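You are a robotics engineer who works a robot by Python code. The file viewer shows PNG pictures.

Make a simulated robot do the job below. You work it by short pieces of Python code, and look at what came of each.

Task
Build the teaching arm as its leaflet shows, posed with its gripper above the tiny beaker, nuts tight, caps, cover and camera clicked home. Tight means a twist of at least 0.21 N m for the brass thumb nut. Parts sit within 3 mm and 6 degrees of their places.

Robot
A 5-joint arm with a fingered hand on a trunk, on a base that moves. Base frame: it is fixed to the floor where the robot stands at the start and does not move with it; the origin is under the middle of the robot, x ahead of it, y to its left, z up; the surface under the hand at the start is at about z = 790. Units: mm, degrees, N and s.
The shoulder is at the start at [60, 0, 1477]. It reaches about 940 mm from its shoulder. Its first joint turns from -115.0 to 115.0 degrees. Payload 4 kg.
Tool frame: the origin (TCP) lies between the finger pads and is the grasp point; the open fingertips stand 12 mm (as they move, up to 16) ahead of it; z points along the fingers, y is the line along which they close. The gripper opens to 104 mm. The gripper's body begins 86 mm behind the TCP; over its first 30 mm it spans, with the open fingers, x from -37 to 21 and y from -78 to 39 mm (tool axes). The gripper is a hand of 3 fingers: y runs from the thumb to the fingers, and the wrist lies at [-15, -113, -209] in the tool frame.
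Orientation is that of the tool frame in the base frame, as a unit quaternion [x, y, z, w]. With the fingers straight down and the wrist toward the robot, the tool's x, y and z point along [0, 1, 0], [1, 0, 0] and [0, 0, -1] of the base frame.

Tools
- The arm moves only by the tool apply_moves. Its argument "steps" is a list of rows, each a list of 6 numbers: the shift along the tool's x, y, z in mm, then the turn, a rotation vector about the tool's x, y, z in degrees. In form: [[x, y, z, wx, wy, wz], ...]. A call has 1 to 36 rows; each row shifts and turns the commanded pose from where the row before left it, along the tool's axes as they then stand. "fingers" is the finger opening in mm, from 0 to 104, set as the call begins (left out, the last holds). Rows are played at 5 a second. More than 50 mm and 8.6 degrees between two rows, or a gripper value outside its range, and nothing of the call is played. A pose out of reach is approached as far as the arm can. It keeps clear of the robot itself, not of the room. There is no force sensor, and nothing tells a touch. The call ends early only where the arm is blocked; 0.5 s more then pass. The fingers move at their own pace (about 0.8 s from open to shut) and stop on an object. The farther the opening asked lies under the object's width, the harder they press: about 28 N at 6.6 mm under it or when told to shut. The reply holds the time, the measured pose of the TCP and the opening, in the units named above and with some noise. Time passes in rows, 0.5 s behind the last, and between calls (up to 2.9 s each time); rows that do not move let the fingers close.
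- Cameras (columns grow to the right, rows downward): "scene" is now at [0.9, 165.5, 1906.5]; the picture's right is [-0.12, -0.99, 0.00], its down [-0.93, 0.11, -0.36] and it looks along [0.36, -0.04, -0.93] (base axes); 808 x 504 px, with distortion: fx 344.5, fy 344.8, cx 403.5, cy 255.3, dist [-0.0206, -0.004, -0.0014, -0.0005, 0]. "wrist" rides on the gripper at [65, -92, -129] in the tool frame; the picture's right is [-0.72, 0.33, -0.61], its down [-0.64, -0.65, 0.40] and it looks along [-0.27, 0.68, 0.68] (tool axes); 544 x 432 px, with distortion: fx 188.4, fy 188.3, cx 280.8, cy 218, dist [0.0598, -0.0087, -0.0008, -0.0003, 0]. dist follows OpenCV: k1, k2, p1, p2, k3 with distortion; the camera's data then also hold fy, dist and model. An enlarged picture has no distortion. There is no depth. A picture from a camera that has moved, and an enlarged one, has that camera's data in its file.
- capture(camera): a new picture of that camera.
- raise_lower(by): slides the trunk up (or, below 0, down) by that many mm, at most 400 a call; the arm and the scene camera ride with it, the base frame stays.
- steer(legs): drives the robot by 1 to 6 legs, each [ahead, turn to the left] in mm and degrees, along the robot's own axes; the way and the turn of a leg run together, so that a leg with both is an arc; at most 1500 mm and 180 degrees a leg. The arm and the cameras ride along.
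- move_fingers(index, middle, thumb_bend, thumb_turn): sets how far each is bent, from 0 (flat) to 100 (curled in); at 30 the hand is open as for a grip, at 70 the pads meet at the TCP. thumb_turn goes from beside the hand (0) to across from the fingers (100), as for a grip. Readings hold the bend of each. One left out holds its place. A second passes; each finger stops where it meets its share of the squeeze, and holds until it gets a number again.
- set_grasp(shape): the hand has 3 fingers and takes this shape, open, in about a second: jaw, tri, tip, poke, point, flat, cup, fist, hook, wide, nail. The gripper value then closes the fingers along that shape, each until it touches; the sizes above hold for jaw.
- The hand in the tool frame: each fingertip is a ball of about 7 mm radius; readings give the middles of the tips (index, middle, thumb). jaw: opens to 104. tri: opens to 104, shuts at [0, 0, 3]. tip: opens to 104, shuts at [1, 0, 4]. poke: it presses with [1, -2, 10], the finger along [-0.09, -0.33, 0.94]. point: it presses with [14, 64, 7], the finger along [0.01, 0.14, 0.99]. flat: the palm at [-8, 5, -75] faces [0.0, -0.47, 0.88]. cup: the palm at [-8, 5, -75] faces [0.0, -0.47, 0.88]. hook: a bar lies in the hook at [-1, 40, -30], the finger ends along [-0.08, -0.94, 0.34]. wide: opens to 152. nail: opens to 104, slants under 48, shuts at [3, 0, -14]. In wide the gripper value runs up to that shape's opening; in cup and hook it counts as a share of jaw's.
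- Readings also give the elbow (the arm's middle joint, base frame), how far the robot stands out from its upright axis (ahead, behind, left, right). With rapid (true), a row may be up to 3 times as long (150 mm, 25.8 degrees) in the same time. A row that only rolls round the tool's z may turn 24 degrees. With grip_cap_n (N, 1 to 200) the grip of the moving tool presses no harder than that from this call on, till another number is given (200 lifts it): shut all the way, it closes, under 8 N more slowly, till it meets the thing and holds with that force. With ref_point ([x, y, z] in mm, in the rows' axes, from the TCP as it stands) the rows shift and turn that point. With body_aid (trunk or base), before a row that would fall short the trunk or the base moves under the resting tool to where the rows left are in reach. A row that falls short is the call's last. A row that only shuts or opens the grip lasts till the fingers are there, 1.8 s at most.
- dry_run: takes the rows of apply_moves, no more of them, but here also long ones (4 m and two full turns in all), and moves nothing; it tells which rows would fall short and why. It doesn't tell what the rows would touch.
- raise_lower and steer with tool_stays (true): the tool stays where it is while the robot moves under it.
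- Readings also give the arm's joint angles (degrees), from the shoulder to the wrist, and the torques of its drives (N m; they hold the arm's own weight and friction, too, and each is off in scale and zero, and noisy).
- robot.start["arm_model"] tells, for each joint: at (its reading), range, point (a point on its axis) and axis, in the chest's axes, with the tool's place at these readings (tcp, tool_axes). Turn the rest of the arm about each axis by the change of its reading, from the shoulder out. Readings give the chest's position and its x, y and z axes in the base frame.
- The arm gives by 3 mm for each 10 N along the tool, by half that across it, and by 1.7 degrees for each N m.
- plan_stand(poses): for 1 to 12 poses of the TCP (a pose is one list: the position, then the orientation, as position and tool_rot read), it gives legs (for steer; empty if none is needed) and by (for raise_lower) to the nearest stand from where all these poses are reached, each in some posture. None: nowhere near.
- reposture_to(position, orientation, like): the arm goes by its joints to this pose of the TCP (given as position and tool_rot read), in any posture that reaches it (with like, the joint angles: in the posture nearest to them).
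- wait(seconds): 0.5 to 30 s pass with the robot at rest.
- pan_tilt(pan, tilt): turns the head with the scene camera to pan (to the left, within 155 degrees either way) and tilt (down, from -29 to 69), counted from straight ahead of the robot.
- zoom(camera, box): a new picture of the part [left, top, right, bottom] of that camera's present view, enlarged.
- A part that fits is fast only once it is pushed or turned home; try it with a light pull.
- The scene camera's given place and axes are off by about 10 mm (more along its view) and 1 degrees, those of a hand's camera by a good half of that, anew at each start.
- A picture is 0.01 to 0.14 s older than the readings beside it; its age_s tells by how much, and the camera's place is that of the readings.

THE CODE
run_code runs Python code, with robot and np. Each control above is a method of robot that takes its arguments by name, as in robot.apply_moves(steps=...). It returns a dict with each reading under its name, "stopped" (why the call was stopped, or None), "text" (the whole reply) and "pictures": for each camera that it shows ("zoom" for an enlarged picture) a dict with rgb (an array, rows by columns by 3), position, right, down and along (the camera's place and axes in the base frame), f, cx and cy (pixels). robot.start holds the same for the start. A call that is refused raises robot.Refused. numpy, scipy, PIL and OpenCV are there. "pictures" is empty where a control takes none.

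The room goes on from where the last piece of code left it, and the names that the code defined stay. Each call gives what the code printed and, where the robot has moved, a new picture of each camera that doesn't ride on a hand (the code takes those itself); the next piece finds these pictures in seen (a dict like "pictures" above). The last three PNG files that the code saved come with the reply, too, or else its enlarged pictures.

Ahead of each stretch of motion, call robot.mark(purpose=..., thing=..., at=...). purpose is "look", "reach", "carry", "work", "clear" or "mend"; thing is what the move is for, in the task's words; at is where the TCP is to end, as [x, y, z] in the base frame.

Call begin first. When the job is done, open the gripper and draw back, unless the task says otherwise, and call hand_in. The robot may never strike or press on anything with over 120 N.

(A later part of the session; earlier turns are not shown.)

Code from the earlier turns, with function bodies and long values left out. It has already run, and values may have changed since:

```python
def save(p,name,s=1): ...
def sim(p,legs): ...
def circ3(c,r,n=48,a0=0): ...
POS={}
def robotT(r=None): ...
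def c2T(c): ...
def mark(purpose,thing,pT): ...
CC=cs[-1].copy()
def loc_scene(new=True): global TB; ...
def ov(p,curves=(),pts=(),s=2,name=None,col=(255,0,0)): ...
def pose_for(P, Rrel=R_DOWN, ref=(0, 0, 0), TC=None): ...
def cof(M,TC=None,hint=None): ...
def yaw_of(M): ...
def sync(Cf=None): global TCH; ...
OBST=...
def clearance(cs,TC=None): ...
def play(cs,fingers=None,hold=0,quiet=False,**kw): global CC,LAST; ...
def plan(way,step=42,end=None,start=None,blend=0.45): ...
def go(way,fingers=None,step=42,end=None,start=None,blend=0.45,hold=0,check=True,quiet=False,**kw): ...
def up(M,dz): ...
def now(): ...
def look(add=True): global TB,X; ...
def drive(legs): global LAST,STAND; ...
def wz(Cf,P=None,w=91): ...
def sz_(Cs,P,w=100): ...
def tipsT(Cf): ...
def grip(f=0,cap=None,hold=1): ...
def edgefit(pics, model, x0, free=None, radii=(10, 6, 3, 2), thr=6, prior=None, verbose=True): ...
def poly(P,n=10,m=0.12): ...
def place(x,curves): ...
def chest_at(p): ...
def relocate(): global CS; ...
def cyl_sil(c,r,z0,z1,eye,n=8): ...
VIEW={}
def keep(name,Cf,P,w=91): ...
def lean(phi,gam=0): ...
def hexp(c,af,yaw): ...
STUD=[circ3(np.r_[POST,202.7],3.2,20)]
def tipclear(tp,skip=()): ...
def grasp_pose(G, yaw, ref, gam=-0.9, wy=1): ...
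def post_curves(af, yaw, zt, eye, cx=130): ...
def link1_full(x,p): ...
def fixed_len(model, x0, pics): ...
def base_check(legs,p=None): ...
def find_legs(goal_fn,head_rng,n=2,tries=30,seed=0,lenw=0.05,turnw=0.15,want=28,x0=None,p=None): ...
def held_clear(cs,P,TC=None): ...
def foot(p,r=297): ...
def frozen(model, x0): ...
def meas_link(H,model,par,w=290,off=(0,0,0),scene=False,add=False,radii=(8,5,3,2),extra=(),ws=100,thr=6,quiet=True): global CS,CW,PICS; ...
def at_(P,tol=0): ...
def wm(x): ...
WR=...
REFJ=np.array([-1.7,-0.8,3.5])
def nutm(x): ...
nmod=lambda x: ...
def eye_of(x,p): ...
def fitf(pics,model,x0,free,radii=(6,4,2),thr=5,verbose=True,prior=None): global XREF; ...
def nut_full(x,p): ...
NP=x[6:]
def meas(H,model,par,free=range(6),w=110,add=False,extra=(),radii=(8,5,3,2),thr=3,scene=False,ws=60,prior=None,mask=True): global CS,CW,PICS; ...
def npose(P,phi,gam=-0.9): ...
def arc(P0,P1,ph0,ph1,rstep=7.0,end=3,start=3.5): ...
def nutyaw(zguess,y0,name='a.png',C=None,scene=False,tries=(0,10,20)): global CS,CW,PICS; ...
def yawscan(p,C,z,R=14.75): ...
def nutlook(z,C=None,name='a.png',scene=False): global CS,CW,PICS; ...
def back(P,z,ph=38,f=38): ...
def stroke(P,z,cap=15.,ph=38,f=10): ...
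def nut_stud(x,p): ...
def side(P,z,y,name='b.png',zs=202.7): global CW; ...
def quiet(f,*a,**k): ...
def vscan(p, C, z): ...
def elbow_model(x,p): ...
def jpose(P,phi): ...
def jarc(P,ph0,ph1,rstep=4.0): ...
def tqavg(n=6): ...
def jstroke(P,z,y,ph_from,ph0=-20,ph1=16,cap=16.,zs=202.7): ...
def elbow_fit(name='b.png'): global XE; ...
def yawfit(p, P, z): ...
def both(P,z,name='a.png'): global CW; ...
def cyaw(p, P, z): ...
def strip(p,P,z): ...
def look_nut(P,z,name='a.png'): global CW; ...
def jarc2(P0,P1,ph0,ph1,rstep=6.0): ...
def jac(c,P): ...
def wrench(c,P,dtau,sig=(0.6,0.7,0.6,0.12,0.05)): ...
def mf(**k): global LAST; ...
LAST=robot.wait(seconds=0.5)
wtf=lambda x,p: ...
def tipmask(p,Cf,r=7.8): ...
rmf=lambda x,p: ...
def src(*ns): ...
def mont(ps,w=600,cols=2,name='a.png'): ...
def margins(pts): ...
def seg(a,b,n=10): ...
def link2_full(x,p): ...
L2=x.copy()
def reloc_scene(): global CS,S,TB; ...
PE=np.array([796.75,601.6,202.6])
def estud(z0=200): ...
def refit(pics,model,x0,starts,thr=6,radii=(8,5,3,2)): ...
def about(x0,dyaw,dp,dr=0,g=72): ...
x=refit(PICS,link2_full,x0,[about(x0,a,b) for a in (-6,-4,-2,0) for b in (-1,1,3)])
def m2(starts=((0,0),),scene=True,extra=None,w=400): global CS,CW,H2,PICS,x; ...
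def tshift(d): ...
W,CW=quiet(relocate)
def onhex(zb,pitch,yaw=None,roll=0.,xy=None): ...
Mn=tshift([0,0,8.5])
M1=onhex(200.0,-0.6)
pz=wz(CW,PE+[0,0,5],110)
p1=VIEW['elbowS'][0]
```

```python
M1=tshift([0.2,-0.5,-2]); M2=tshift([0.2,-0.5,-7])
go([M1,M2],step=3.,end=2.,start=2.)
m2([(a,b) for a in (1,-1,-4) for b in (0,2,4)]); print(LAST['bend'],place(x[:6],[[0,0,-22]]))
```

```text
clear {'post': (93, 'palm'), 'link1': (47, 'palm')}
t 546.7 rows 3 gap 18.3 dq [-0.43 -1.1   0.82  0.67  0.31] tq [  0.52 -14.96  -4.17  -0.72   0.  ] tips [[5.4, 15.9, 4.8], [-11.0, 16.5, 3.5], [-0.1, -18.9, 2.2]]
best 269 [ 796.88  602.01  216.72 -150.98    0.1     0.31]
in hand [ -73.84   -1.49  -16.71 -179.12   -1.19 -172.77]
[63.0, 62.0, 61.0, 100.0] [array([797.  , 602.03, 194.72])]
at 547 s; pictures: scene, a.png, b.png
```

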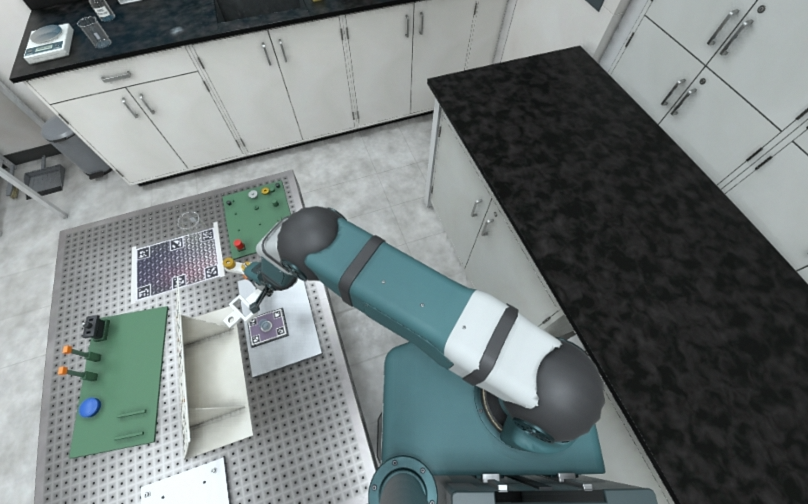

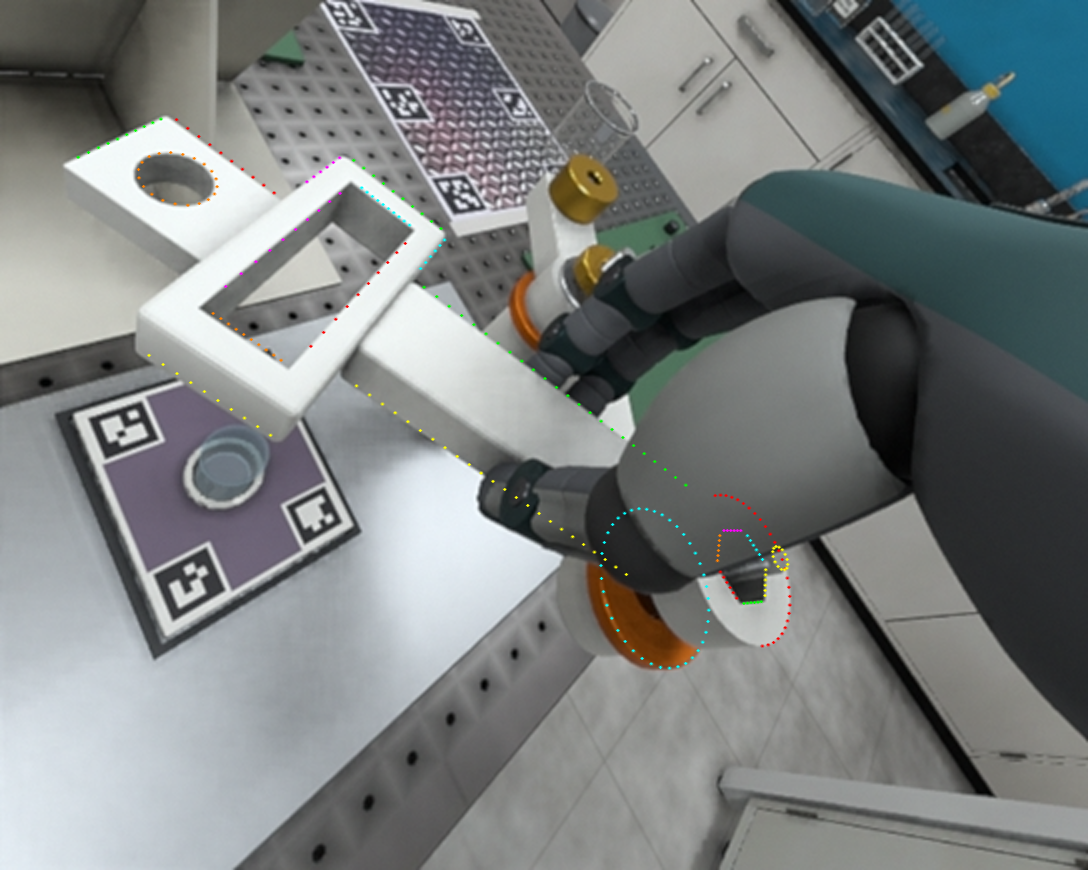

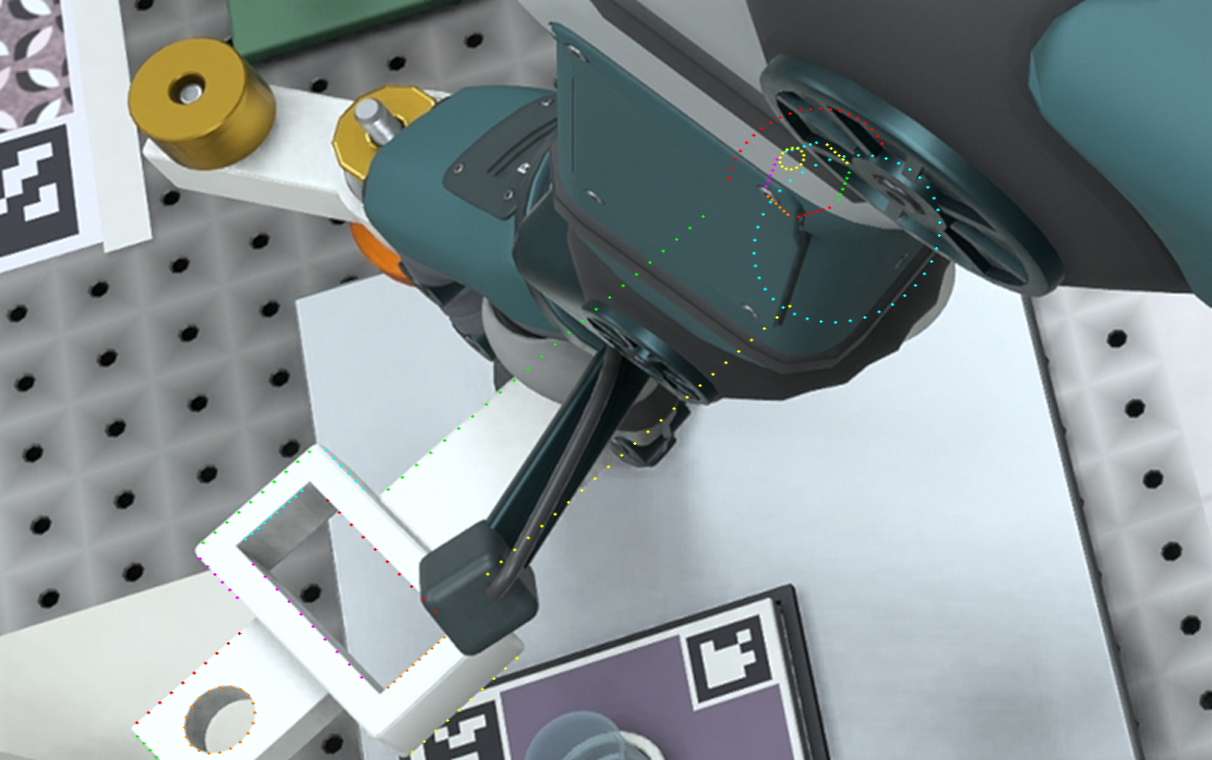

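```python
M1=onhex(193.7,-0.6,xy=[796.5,601.6]); M2=onhex(188.0,-0.6,xy=[796.5,601.6])
go([M1,M2],step=3.,end=2.,start=2.)
m2([(a,b) for a in (1,-1,-4) for b in (0,2,4)]); print(LAST['bend'],place(x[:6],[[0,0,-22]]))
```

```text
bottom [ 796.5   601.6   193.7  -152.12    0.     -0.6 ] tilt [ 7.92 -1.55]
bottom [ 796.5   601.6   188.   -152.12    0.     -0.6 ] tilt [ 7.92 -1.55]
clear {'post': (89, 'palm'), 'link1': (44, 'palm')}
t 547.6 rows 3 gap 18.3 dq [-0.38 -1.04  1.    0.09  0.22] tq [  0.15 -15.3   -4.2   -0.97   0.04] tips [[5.4, 15.9, 4.8], [-11.0, 16.5, 3.5], [-0.1, -18.9, 2.2]]
best 252 [ 797.53  602.27  208.21 -152.12    0.2    -1.35]
in hand [ -74.12   -1.58  -15.72 -179.04   -1.71 -173.52]
[63.0, 62.0, 61.0, 100.0] [array([797.1 , 601.96, 186.22])]
at 548 s; pictures: scene, a.png, b.png
```

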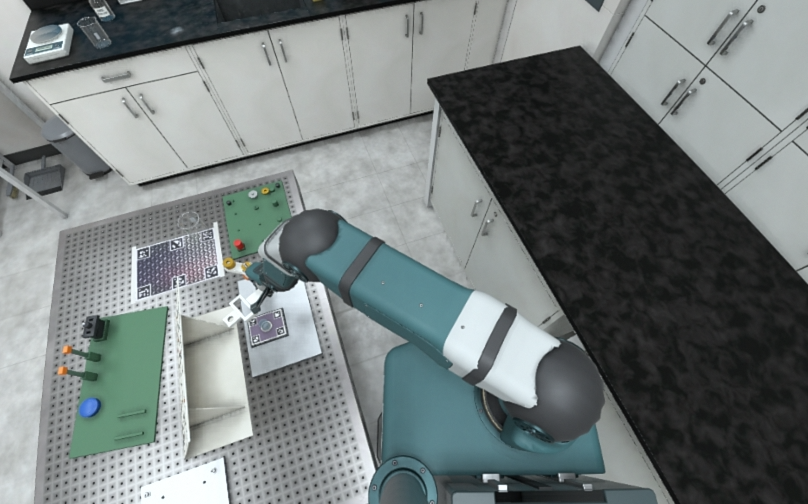

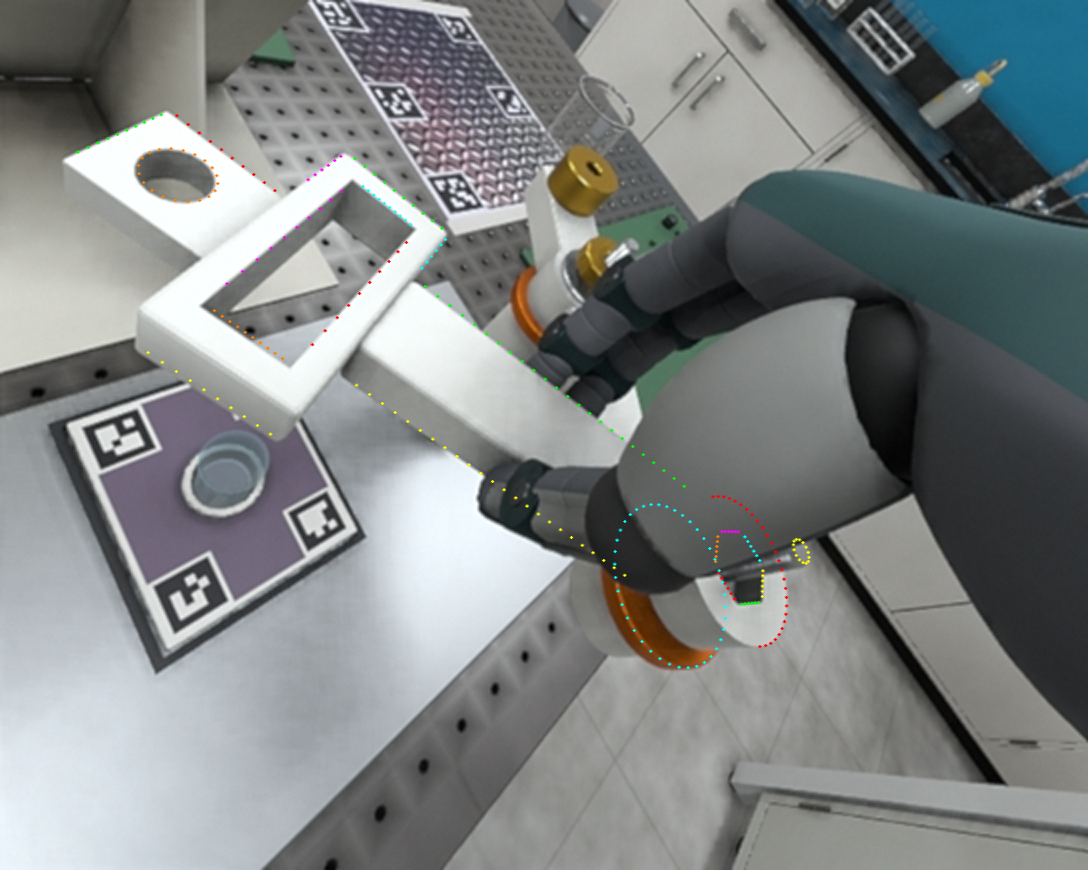

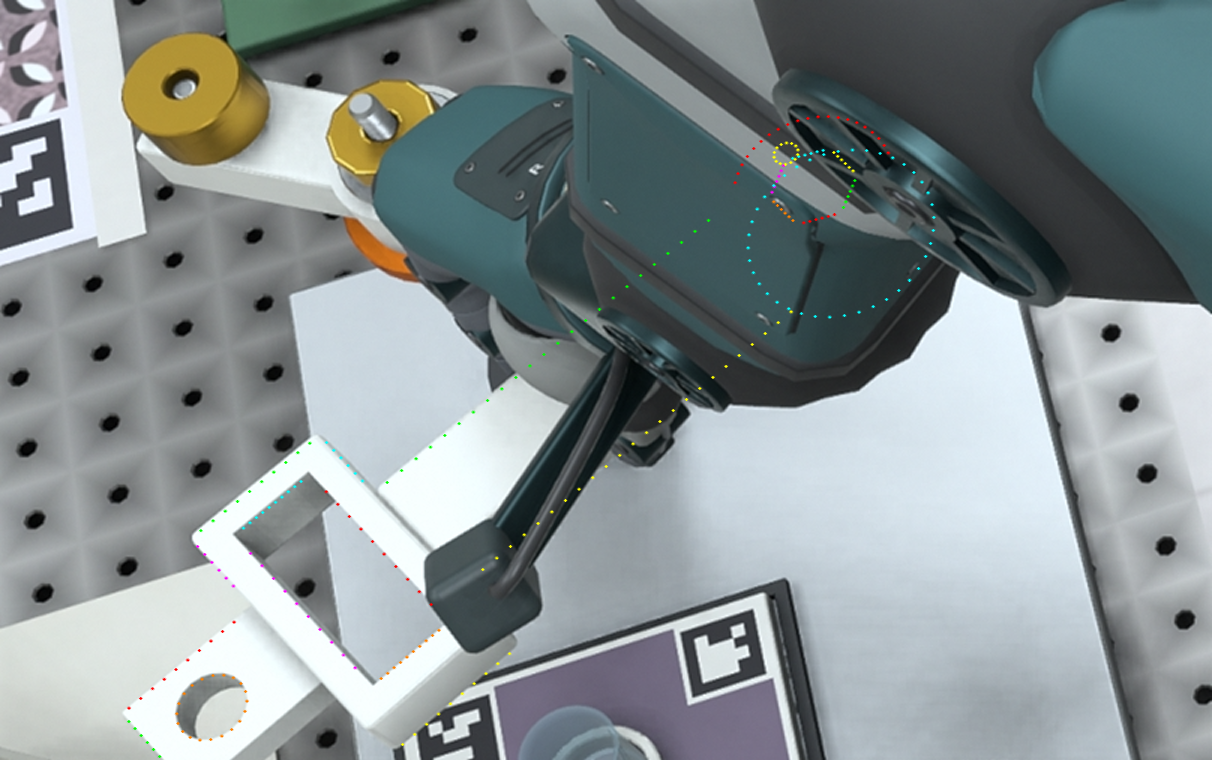

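```python
M2=onhex(179.0,-0.7,xy=[796.8,601.8])
go([M2],step=3.5,end=2.,start=2.5)
m2([(a,b) for a in (1,-1) for b in (0,2)]); print(LAST['bend'],place(x[:6],[[0,0,-22]]))
```

```text
bottom [ 796.8   601.8   179.   -151.18   -0.     -0.7 ] tilt [ 7.27 -1.75]
clear {'post': (85, 'palm'), 'link1': (39, 'palm')}
t 548.5 rows 3 gap 18.3 dq [-0.37 -1.04  1.04 -0.07  0.48] tq [ -1.04 -15.25  -4.46  -1.02   0.15] tips [[5.4, 15.9, 4.8], [-11.0, 16.5, 3.5], [-0.1, -18.9, 2.2]]
best 266 [ 796.8   601.61  201.27 -151.25   -0.38   -0.49]
in hand [ -74.09   -1.46  -16.19 -179.16   -1.36 -173.15]
[63.0, 62.0, 61.0, 100.0] [array([796.57, 601.64, 179.27])]
at 548 s; pictures: scene, a.png, b.png
```

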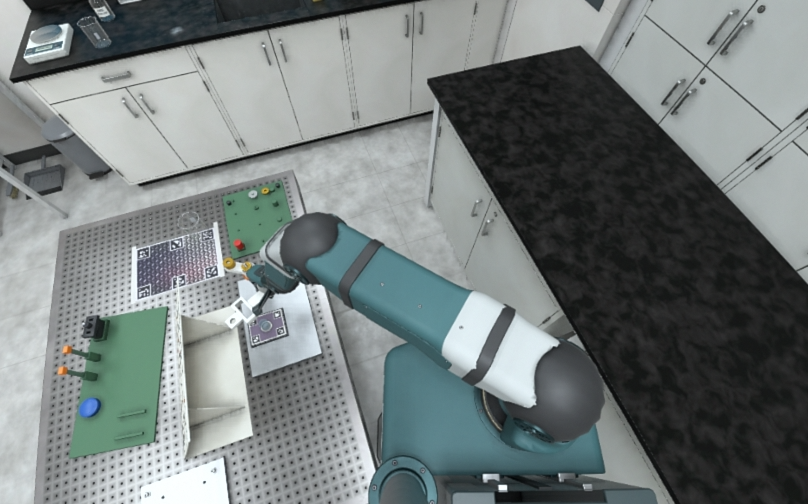

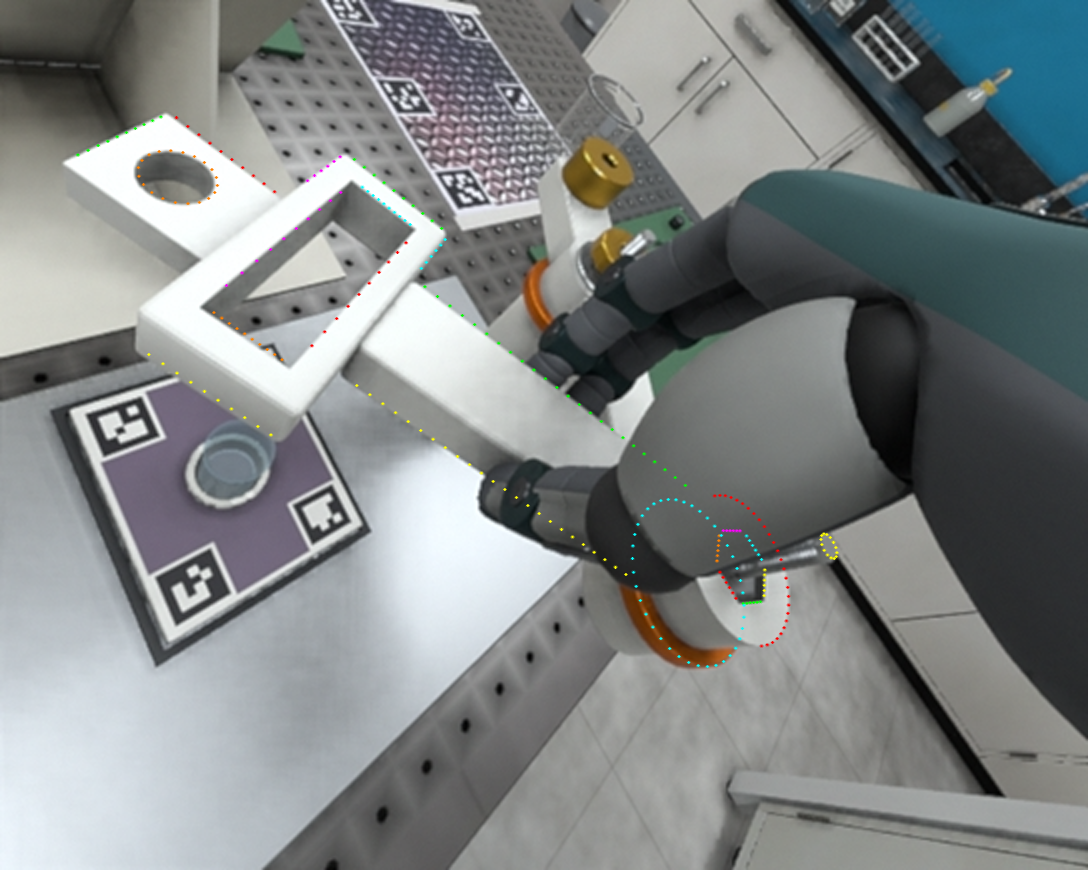

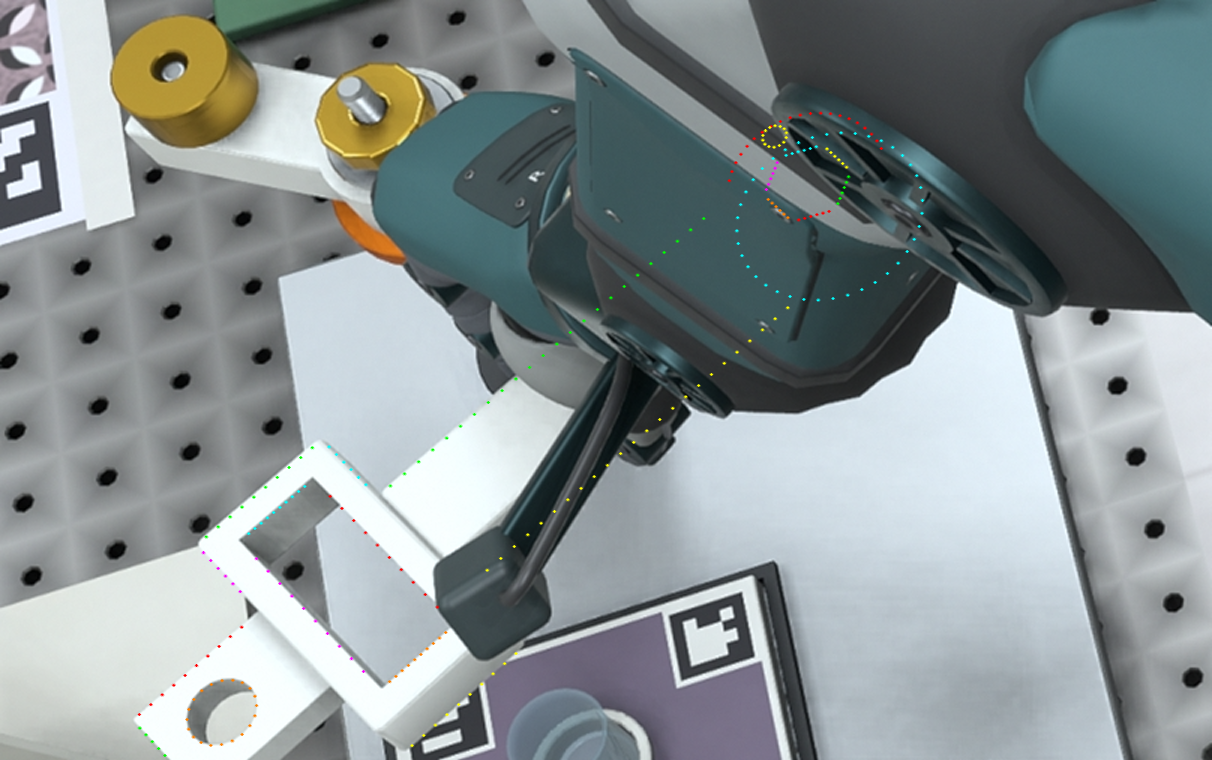

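```python
save(wz(CW,PE+[0,0,-15],110),'c.png',1.5)
M0=now(); cc=np.array([20,380,-165,142.2,0.])
mark('clear','link 2',(TCH@c2T(cc))[:3,3])
grip(48,hold=2)
cs=plan([up(M0,95),cc],step=42,start=12,blend=0.4)
print(np.array([(TCH@c2T(c))[:3,3] for c in cs]).round(0))
play(cs)
CS=quiet(loc_scene)[1]
p=sz_(CS,[735,570,190],110); x0=np.r_[x[:6],L2[6:]]
x=refit([p],link2_full,x0,[np.array([0,0,0,0,0,b]) for b in (0,1,2,3)]); L2X=x.copy(); ov(p,link2_full(x,p),s=1.5,name='b.png'); VIEW['l2on']=[p]
```

```text
t 549.8 rows 2 gap 47.9 dq [-0.37 -0.94  1.04 -0.17  0.48] tq [ -0.14 -14.86  -3.75  -0.73   0.08] tips [[6.0, 31.3, 4.2], [-11.3, 30.5, 4.1], [-0.1, -32.6, 2.5]]
[[ 730.  566.  195.]
 [ 730.  566.  212.]
 [ 730.  566.  243.]
 [ 739.  569.  279.]
 [ 773.  581.  293.]
 [ 811.  591.  295.]
 [ 849.  599.  298.]
 [ 888.  604.  301.]
 [ 927.  607.  304.]
 [ 966.  606.  307.]
 [1005.  603.  310.]
 [1043.  597.  313.]
 [1081.  588.  316.]
 [1114.  578.  319.]
 [1135.  570.  321.]]
t 553.2 rows 14 gap 47.9 dq [-0.5  -1.08  0.47  1.11  0.4 ] tq [  0.46 -12.02  -2.52  -0.63   0.03] tips [[6.0, 31.3, 4.2], [-10.9, 31.9, 3.5], [-0.1, -32.6, 2.5]]
best 201 [ 797.45  600.53  205.33 -151.55   -0.28    1.93]
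at 553 s; pictures: scene, c.png, b.png
```

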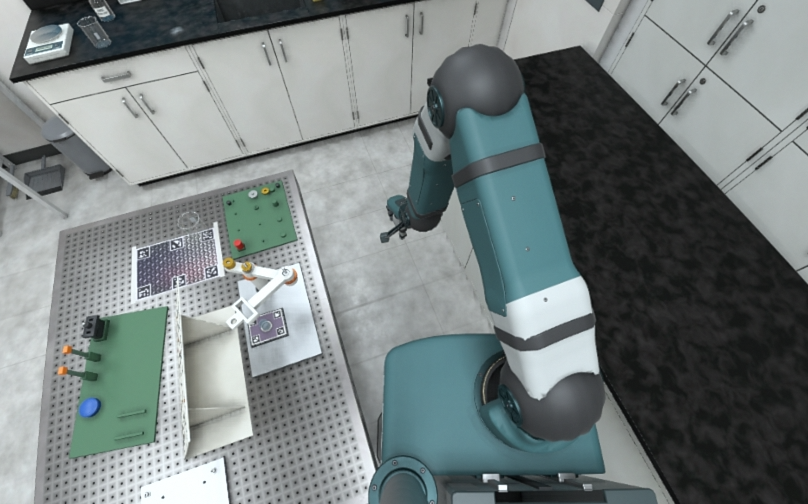

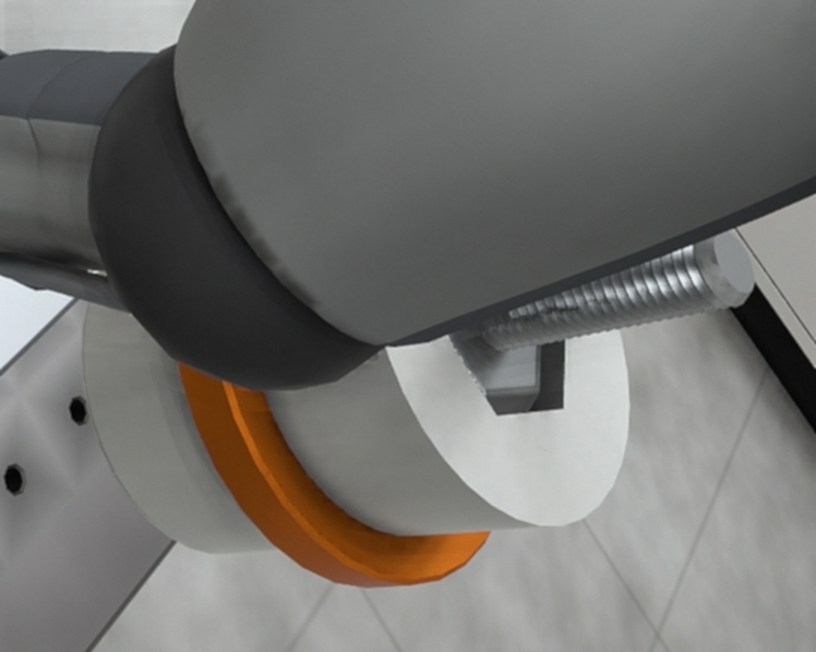

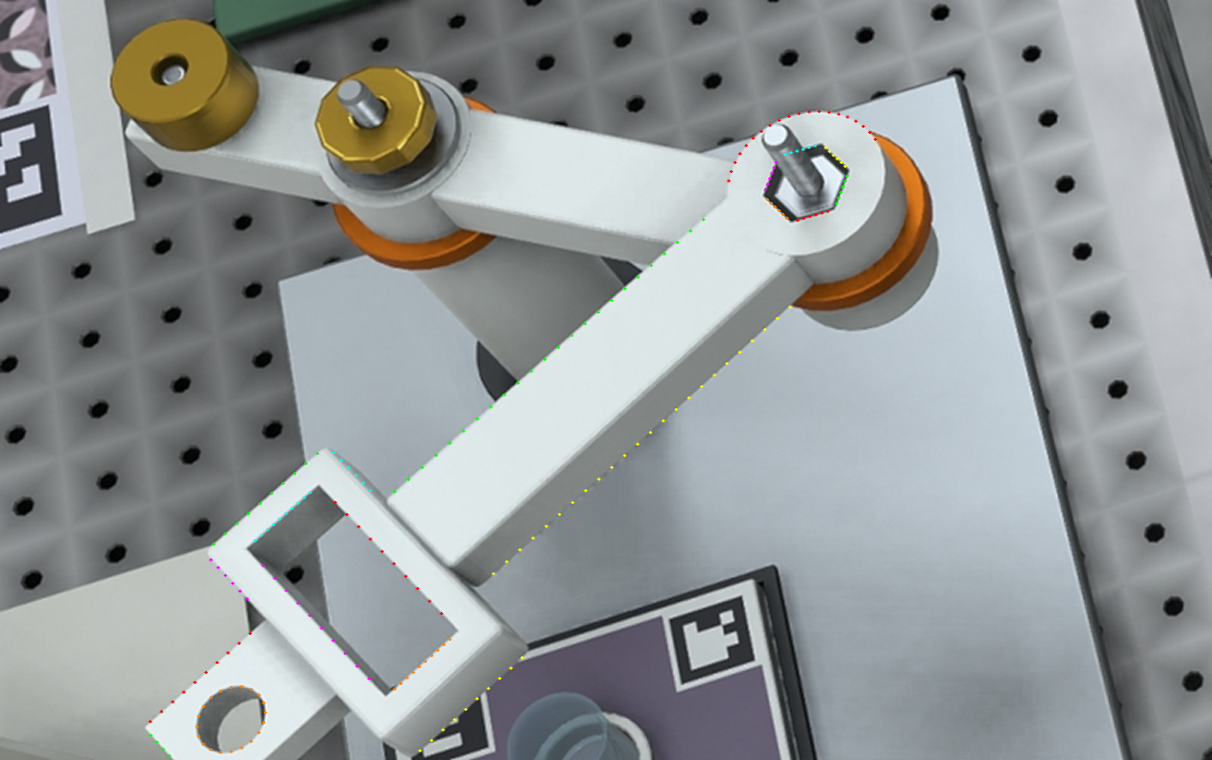

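```python
L2X[:3]=[796.4,601.4,203]; L2X[4]=0
OBST['link2']=np.vstack([place(L2X[:6],[np.array([[a,b,c] for a in np.arange(-18,131,12) for b in (-13,13) for c in (0,-22)]+[[a,b,c] for a in (131,150,169) for b in (-36,-18,0,18,36) for c in (0,-22)]+[[a,b,c] for a in (188,207) for b in (-15,15) for c in (-9,-22)],float)])[0]])
print(robotT())
for n in (2,3):
    legs=find_legs(at_((1135,815),15),(160,180),n=n,tries=14,want=20)
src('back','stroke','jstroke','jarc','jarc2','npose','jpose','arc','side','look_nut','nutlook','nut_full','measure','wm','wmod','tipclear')
print(NP,WR,STUD,POS)
```

```text
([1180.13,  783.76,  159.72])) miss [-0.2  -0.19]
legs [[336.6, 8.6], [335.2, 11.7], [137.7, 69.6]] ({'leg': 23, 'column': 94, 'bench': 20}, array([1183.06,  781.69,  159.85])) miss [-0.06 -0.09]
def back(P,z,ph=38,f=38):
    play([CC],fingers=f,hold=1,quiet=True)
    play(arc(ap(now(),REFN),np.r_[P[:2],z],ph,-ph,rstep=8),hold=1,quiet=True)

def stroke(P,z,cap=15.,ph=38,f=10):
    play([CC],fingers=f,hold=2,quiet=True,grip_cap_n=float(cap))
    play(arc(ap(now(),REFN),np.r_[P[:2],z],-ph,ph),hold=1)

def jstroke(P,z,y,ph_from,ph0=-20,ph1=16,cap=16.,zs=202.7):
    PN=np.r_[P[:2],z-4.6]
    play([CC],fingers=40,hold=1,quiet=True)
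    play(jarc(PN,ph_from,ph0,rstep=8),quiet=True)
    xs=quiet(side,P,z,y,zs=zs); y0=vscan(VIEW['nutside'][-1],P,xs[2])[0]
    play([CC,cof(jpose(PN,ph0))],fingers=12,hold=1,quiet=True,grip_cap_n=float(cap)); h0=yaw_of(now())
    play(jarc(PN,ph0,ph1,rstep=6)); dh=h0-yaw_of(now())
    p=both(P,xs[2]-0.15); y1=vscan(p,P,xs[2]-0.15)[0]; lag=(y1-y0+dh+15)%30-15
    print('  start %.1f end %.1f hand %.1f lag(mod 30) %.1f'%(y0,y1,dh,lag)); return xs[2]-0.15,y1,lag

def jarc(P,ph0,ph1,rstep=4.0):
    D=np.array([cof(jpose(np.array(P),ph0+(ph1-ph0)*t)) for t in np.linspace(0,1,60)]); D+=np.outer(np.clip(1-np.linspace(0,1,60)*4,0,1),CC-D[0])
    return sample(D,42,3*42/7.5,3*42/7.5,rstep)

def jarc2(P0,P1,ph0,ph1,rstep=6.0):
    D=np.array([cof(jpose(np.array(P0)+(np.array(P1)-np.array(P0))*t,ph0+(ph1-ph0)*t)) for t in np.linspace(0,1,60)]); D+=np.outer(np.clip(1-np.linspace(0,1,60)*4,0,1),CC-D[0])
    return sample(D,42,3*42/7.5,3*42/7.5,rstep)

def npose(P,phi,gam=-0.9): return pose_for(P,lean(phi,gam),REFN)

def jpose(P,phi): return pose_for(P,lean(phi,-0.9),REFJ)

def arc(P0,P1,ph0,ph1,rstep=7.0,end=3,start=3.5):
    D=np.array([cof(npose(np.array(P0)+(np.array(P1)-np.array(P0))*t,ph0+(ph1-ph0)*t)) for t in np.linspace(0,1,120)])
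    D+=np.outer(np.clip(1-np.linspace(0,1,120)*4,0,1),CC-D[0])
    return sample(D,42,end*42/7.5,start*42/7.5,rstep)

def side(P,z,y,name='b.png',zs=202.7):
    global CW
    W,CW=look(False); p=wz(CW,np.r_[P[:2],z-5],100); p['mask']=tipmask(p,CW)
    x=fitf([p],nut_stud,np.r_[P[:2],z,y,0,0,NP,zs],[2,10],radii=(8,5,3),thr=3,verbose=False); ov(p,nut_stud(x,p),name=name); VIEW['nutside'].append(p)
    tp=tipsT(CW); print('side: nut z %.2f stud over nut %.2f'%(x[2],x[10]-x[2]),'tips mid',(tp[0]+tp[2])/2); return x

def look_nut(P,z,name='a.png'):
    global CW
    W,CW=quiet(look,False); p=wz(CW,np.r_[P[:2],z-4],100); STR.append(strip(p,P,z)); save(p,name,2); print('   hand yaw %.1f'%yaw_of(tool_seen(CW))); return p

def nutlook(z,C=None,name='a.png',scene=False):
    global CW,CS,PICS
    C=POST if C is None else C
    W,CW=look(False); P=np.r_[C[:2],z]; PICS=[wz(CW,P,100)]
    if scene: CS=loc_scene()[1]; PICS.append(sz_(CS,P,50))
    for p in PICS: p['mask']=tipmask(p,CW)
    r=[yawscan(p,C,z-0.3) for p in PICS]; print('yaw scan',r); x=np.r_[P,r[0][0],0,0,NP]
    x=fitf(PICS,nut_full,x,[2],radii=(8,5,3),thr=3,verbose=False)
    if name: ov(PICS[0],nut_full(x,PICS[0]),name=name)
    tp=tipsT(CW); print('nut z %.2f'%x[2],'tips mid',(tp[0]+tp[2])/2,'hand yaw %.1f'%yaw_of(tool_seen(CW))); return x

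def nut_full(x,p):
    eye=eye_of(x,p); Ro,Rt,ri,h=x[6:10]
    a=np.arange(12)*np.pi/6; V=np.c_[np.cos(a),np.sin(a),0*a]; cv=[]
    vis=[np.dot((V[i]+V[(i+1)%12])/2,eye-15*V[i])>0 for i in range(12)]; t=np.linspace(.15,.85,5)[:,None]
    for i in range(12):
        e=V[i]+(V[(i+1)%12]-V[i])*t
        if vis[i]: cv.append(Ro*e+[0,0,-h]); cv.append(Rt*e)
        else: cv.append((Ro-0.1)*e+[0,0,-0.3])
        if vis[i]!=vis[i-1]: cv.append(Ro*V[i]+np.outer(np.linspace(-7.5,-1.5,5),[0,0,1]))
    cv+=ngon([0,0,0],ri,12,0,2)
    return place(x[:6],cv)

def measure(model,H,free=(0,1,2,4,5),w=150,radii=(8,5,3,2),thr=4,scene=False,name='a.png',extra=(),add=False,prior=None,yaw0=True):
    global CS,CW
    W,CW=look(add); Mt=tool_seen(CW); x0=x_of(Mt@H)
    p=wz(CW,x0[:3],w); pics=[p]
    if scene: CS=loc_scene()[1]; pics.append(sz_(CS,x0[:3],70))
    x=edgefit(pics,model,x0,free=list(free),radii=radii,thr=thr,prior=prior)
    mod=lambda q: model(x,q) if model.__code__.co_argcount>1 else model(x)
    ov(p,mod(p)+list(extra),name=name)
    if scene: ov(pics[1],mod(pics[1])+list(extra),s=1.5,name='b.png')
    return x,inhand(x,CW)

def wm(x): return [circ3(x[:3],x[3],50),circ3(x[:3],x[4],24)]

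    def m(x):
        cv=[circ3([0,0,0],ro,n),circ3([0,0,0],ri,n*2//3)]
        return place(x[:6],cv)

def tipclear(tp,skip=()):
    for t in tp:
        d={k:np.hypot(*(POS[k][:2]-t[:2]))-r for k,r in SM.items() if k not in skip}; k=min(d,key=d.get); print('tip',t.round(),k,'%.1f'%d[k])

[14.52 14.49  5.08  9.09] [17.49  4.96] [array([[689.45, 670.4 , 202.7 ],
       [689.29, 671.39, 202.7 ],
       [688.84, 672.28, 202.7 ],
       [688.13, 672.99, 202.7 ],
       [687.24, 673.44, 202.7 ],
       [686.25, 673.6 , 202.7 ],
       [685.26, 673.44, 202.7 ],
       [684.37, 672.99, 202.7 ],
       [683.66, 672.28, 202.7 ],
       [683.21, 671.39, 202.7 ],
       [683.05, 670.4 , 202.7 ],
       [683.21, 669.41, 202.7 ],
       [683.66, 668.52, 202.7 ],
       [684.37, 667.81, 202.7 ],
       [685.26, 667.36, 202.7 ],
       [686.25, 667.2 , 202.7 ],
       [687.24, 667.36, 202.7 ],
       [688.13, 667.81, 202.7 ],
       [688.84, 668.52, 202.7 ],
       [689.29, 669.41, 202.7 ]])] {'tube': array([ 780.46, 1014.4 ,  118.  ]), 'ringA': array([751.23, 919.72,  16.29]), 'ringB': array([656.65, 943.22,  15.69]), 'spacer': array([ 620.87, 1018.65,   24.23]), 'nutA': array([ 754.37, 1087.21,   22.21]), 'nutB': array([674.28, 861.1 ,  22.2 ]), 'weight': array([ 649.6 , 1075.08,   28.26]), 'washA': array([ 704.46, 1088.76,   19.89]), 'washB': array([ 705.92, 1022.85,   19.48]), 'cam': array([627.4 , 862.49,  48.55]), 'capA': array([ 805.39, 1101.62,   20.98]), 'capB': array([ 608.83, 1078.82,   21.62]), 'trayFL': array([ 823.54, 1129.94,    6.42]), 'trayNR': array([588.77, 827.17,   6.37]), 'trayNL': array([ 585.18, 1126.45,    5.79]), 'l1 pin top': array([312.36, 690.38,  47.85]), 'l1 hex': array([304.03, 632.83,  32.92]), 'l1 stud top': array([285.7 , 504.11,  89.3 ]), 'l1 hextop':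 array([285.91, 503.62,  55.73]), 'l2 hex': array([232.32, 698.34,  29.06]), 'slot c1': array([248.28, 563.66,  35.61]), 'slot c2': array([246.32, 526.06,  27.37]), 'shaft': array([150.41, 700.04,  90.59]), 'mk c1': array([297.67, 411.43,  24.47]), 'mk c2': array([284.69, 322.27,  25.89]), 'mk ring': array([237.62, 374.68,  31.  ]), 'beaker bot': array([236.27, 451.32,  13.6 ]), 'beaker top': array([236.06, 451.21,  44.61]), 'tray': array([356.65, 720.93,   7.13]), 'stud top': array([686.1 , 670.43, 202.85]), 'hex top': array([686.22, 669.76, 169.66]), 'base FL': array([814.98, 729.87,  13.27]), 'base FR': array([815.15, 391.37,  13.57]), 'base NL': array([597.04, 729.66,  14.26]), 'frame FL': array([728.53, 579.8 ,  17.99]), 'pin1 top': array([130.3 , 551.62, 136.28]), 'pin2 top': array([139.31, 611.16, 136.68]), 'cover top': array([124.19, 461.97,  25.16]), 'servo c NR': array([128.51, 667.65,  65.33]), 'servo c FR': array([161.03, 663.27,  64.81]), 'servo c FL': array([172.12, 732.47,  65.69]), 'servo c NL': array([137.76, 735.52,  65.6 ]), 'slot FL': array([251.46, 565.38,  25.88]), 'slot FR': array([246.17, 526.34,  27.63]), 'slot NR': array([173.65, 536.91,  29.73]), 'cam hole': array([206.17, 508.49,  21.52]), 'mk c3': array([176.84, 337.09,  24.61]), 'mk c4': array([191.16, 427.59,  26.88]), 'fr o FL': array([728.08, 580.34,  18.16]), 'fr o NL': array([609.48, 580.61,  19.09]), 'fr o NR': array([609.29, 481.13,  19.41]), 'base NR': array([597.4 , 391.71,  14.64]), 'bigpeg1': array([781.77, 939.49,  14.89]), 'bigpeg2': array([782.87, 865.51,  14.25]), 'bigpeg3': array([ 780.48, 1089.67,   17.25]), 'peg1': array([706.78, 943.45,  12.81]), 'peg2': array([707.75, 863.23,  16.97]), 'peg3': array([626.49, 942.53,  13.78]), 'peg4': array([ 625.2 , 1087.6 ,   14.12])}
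at 553 s; pictures: none, as the robot has not moved
```

```python
legs=find_legs(at_((1148,748),8),(160,180),n=2,tries=14,want=20)
pts=sim(robotT(),[[a/10,t/10] for a,t in legs for _ in range(10)])
print([ (chest_at(p_)@c2T(CC))[:3,3].round().tolist() for p_ in pts[1::3]]); print(min(min([v[0] for v in clearance([CC],chest_at(p_)).values()]+[999]) for p_ in pts))
mark('reach','washer',[704.5,1088.8,21])
drive(legs); 
W,CW=quiet(relocate); save(W,'b.png',1.5)
```

```text
legs [[626.4, 17.0], [116.9, 72.8]] ({'leg': 25, 'column': 94, 'bench': 19}, array([1198.02,  721.84,  159.75])) miss [-0.2  -0.18]
[[1146.0, 690.0, 321.0], [1142.0, 868.0, 321.0], [1123.0, 1044.0, 321.0], [1036.0, 1149.0, 321.0], [854.0, 1063.0, 321.0], [718.0, 917.0, 321.0], [645.0, 730.0, 321.0]]
999
t 559.8 None {} [1201.92  713.29  159.75]
robot [1203.22  714.05  159.73] res [[ 0.01  0.02  0.02  0.1   0.93 -0.29]
 [-0.05 -0.04 -0.06  0.17 -0.15  0.11]]
at 560 s; pictures: scene, b.png
```

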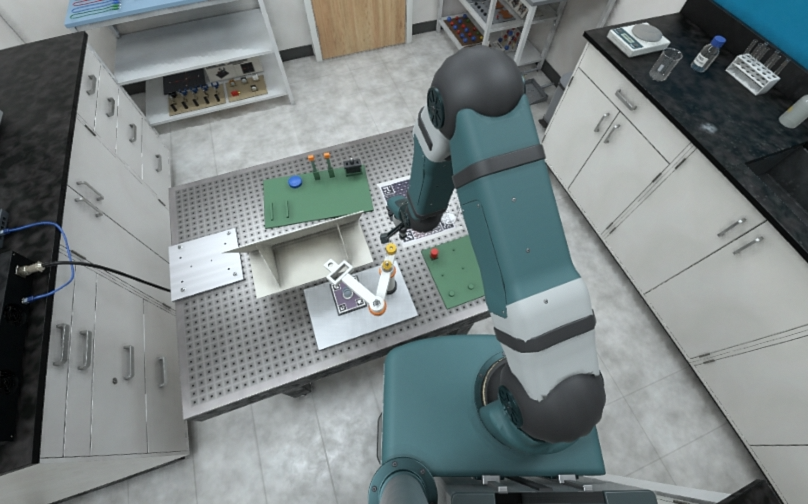

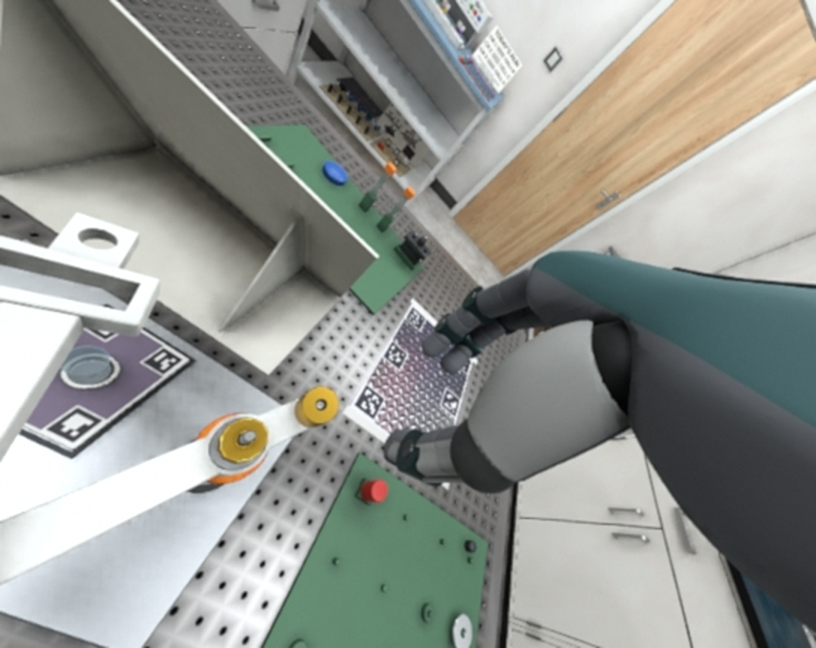

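```python
p=sz_(CS,[735,570,190],110); VIEW['l2on'].append(p)
x=refit(VIEW['l2on'],link2_full,L2X.copy(),[np.zeros(6)]); L2X=x.copy()
def studm(x,p):
    eye=np.array(p['position']); return [circ3(x[:3],3.05,16)]+cyl_sil(x[:2],3.9,x[2]-22,x[2]-3,eye,10)
pe=[sz_(CS,[796.7,601.5,215],40),VIEW['elbowS'][0],VIEW['l2on'][0]]
xs=edgefit(pe,studm,[796.7,601.5,230.4],radii=(5,3,2),thr=4); ES=xs.copy()
ov(pe[0],studm(xs,pe[0])+link2_full(L2X,pe[0]),s=1.5,name='b.png')
PW=POS['washA'].copy(); PW[2]=18.0
Mg=pose_for(PW,lean(0,-0.9),REFJ); print(yaw_of(Mg),cof(Mg))
go([up(Mg,150),up(Mg,38)],fingers=46,end=12)
W,CW=quiet(look); p=keep('washA',CW,POS['washA'],130); p['mask']=tipmask(p,CW)
xw=edgefit([p],wm,np.r_[POS['washA'][:2],19.6,WR],free=[0,1],radii=(10,6,3,2),thr=4); ov(p,wm(xw),name='a.png'); print(tipsT(CW))
```

```text
best 341 [ 796.41  602.68  201.11 -151.28   -0.13    1.33]
fit [797.34 602.16 232.05] inl 81 / 108 sd [0.05 0.02 0.14]
139.6531937733852 [ -20.08  452.64 -465.08  142.1     0.  ]
clear {}
t 563.2 rows 14 gap 46.6 dq [-0.38 -1.66  2.39 -0.23  0.3 ] tq [ -0.53 -13.69  -2.49  -0.84   0.06] tips [[5.7, 30.0, 4.3], [-11.4, 31.1, 3.7], [-0.6, -30.3, 3.1]]
fit [ 704.55 1088.89   19.6    17.49    4.96] inl 62 / 74 sd [0.03 0.03]
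[[ 674.87 1102.29   55.17]
 [ 685.04 1116.08   55.73]
 [ 725.06 1068.27   56.1 ]]
at 563 s; pictures: scene, b.png, a.png
```

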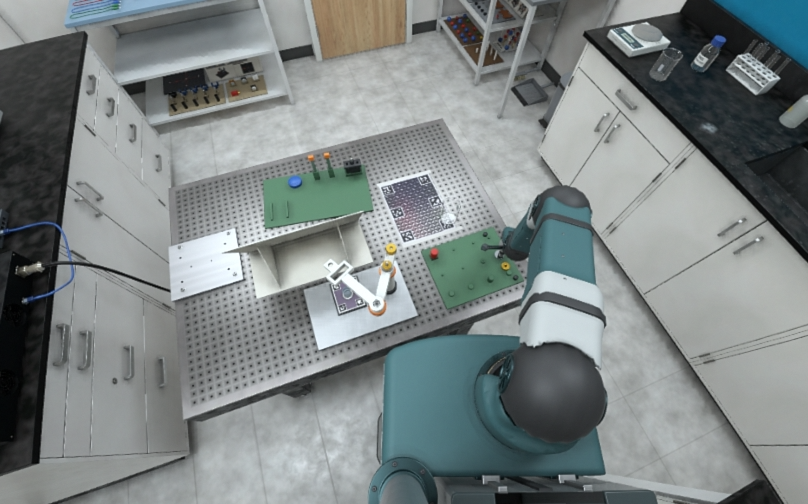

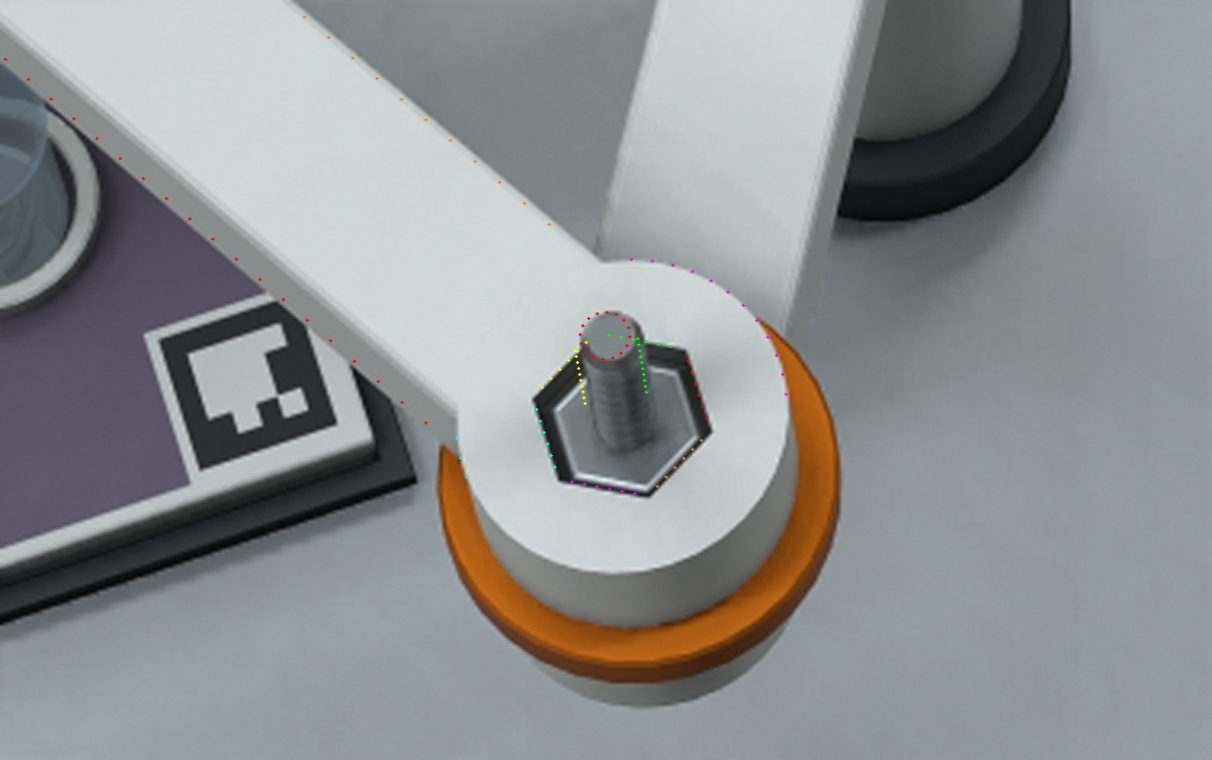

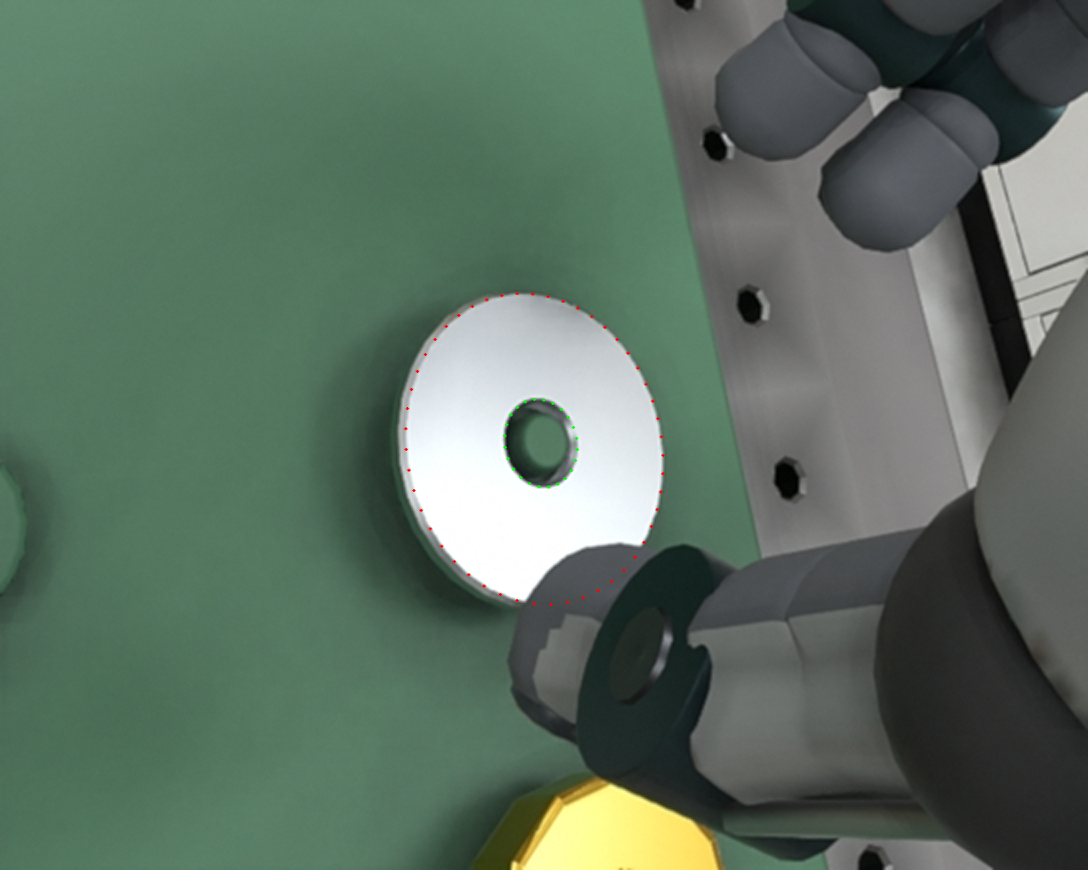

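```python
PW[:2]=xw[:2]; Mg=pose_for(PW,lean(0,-0.9),REFJ)
go([up(Mg,14),Mg],step=16,end=5)
W,CW=quiet(look,False); tp=tipsT(CW); print(tp); tipclear(tp,skip=('washA',))
```

```text
clear {}
t 564.4 rows 4 gap 46.7 dq [-0.32 -1.76  2.7  -0.33  0.1 ] tq [ -0.45 -13.38  -2.92  -0.8    0.09] tips [[5.7, 30.0, 4.3], [-11.4, 31.1, 3.7], [-0.6, -30.3, 3.1]]
[[ 676.8  1103.2    16.97]
 [ 687.01 1116.96   17.58]
 [ 726.92 1069.07   17.98]]
tip [ 677. 1103.   17.] peg4 50.6
tip [ 687. 1117.   18.] nutA 58.6
tip [ 727. 1069.   18.] nutA 17.9
at 564 s; pictures: scene, 2723_zoom.png, 2724_zoom.png, 2725_zoom.png
```

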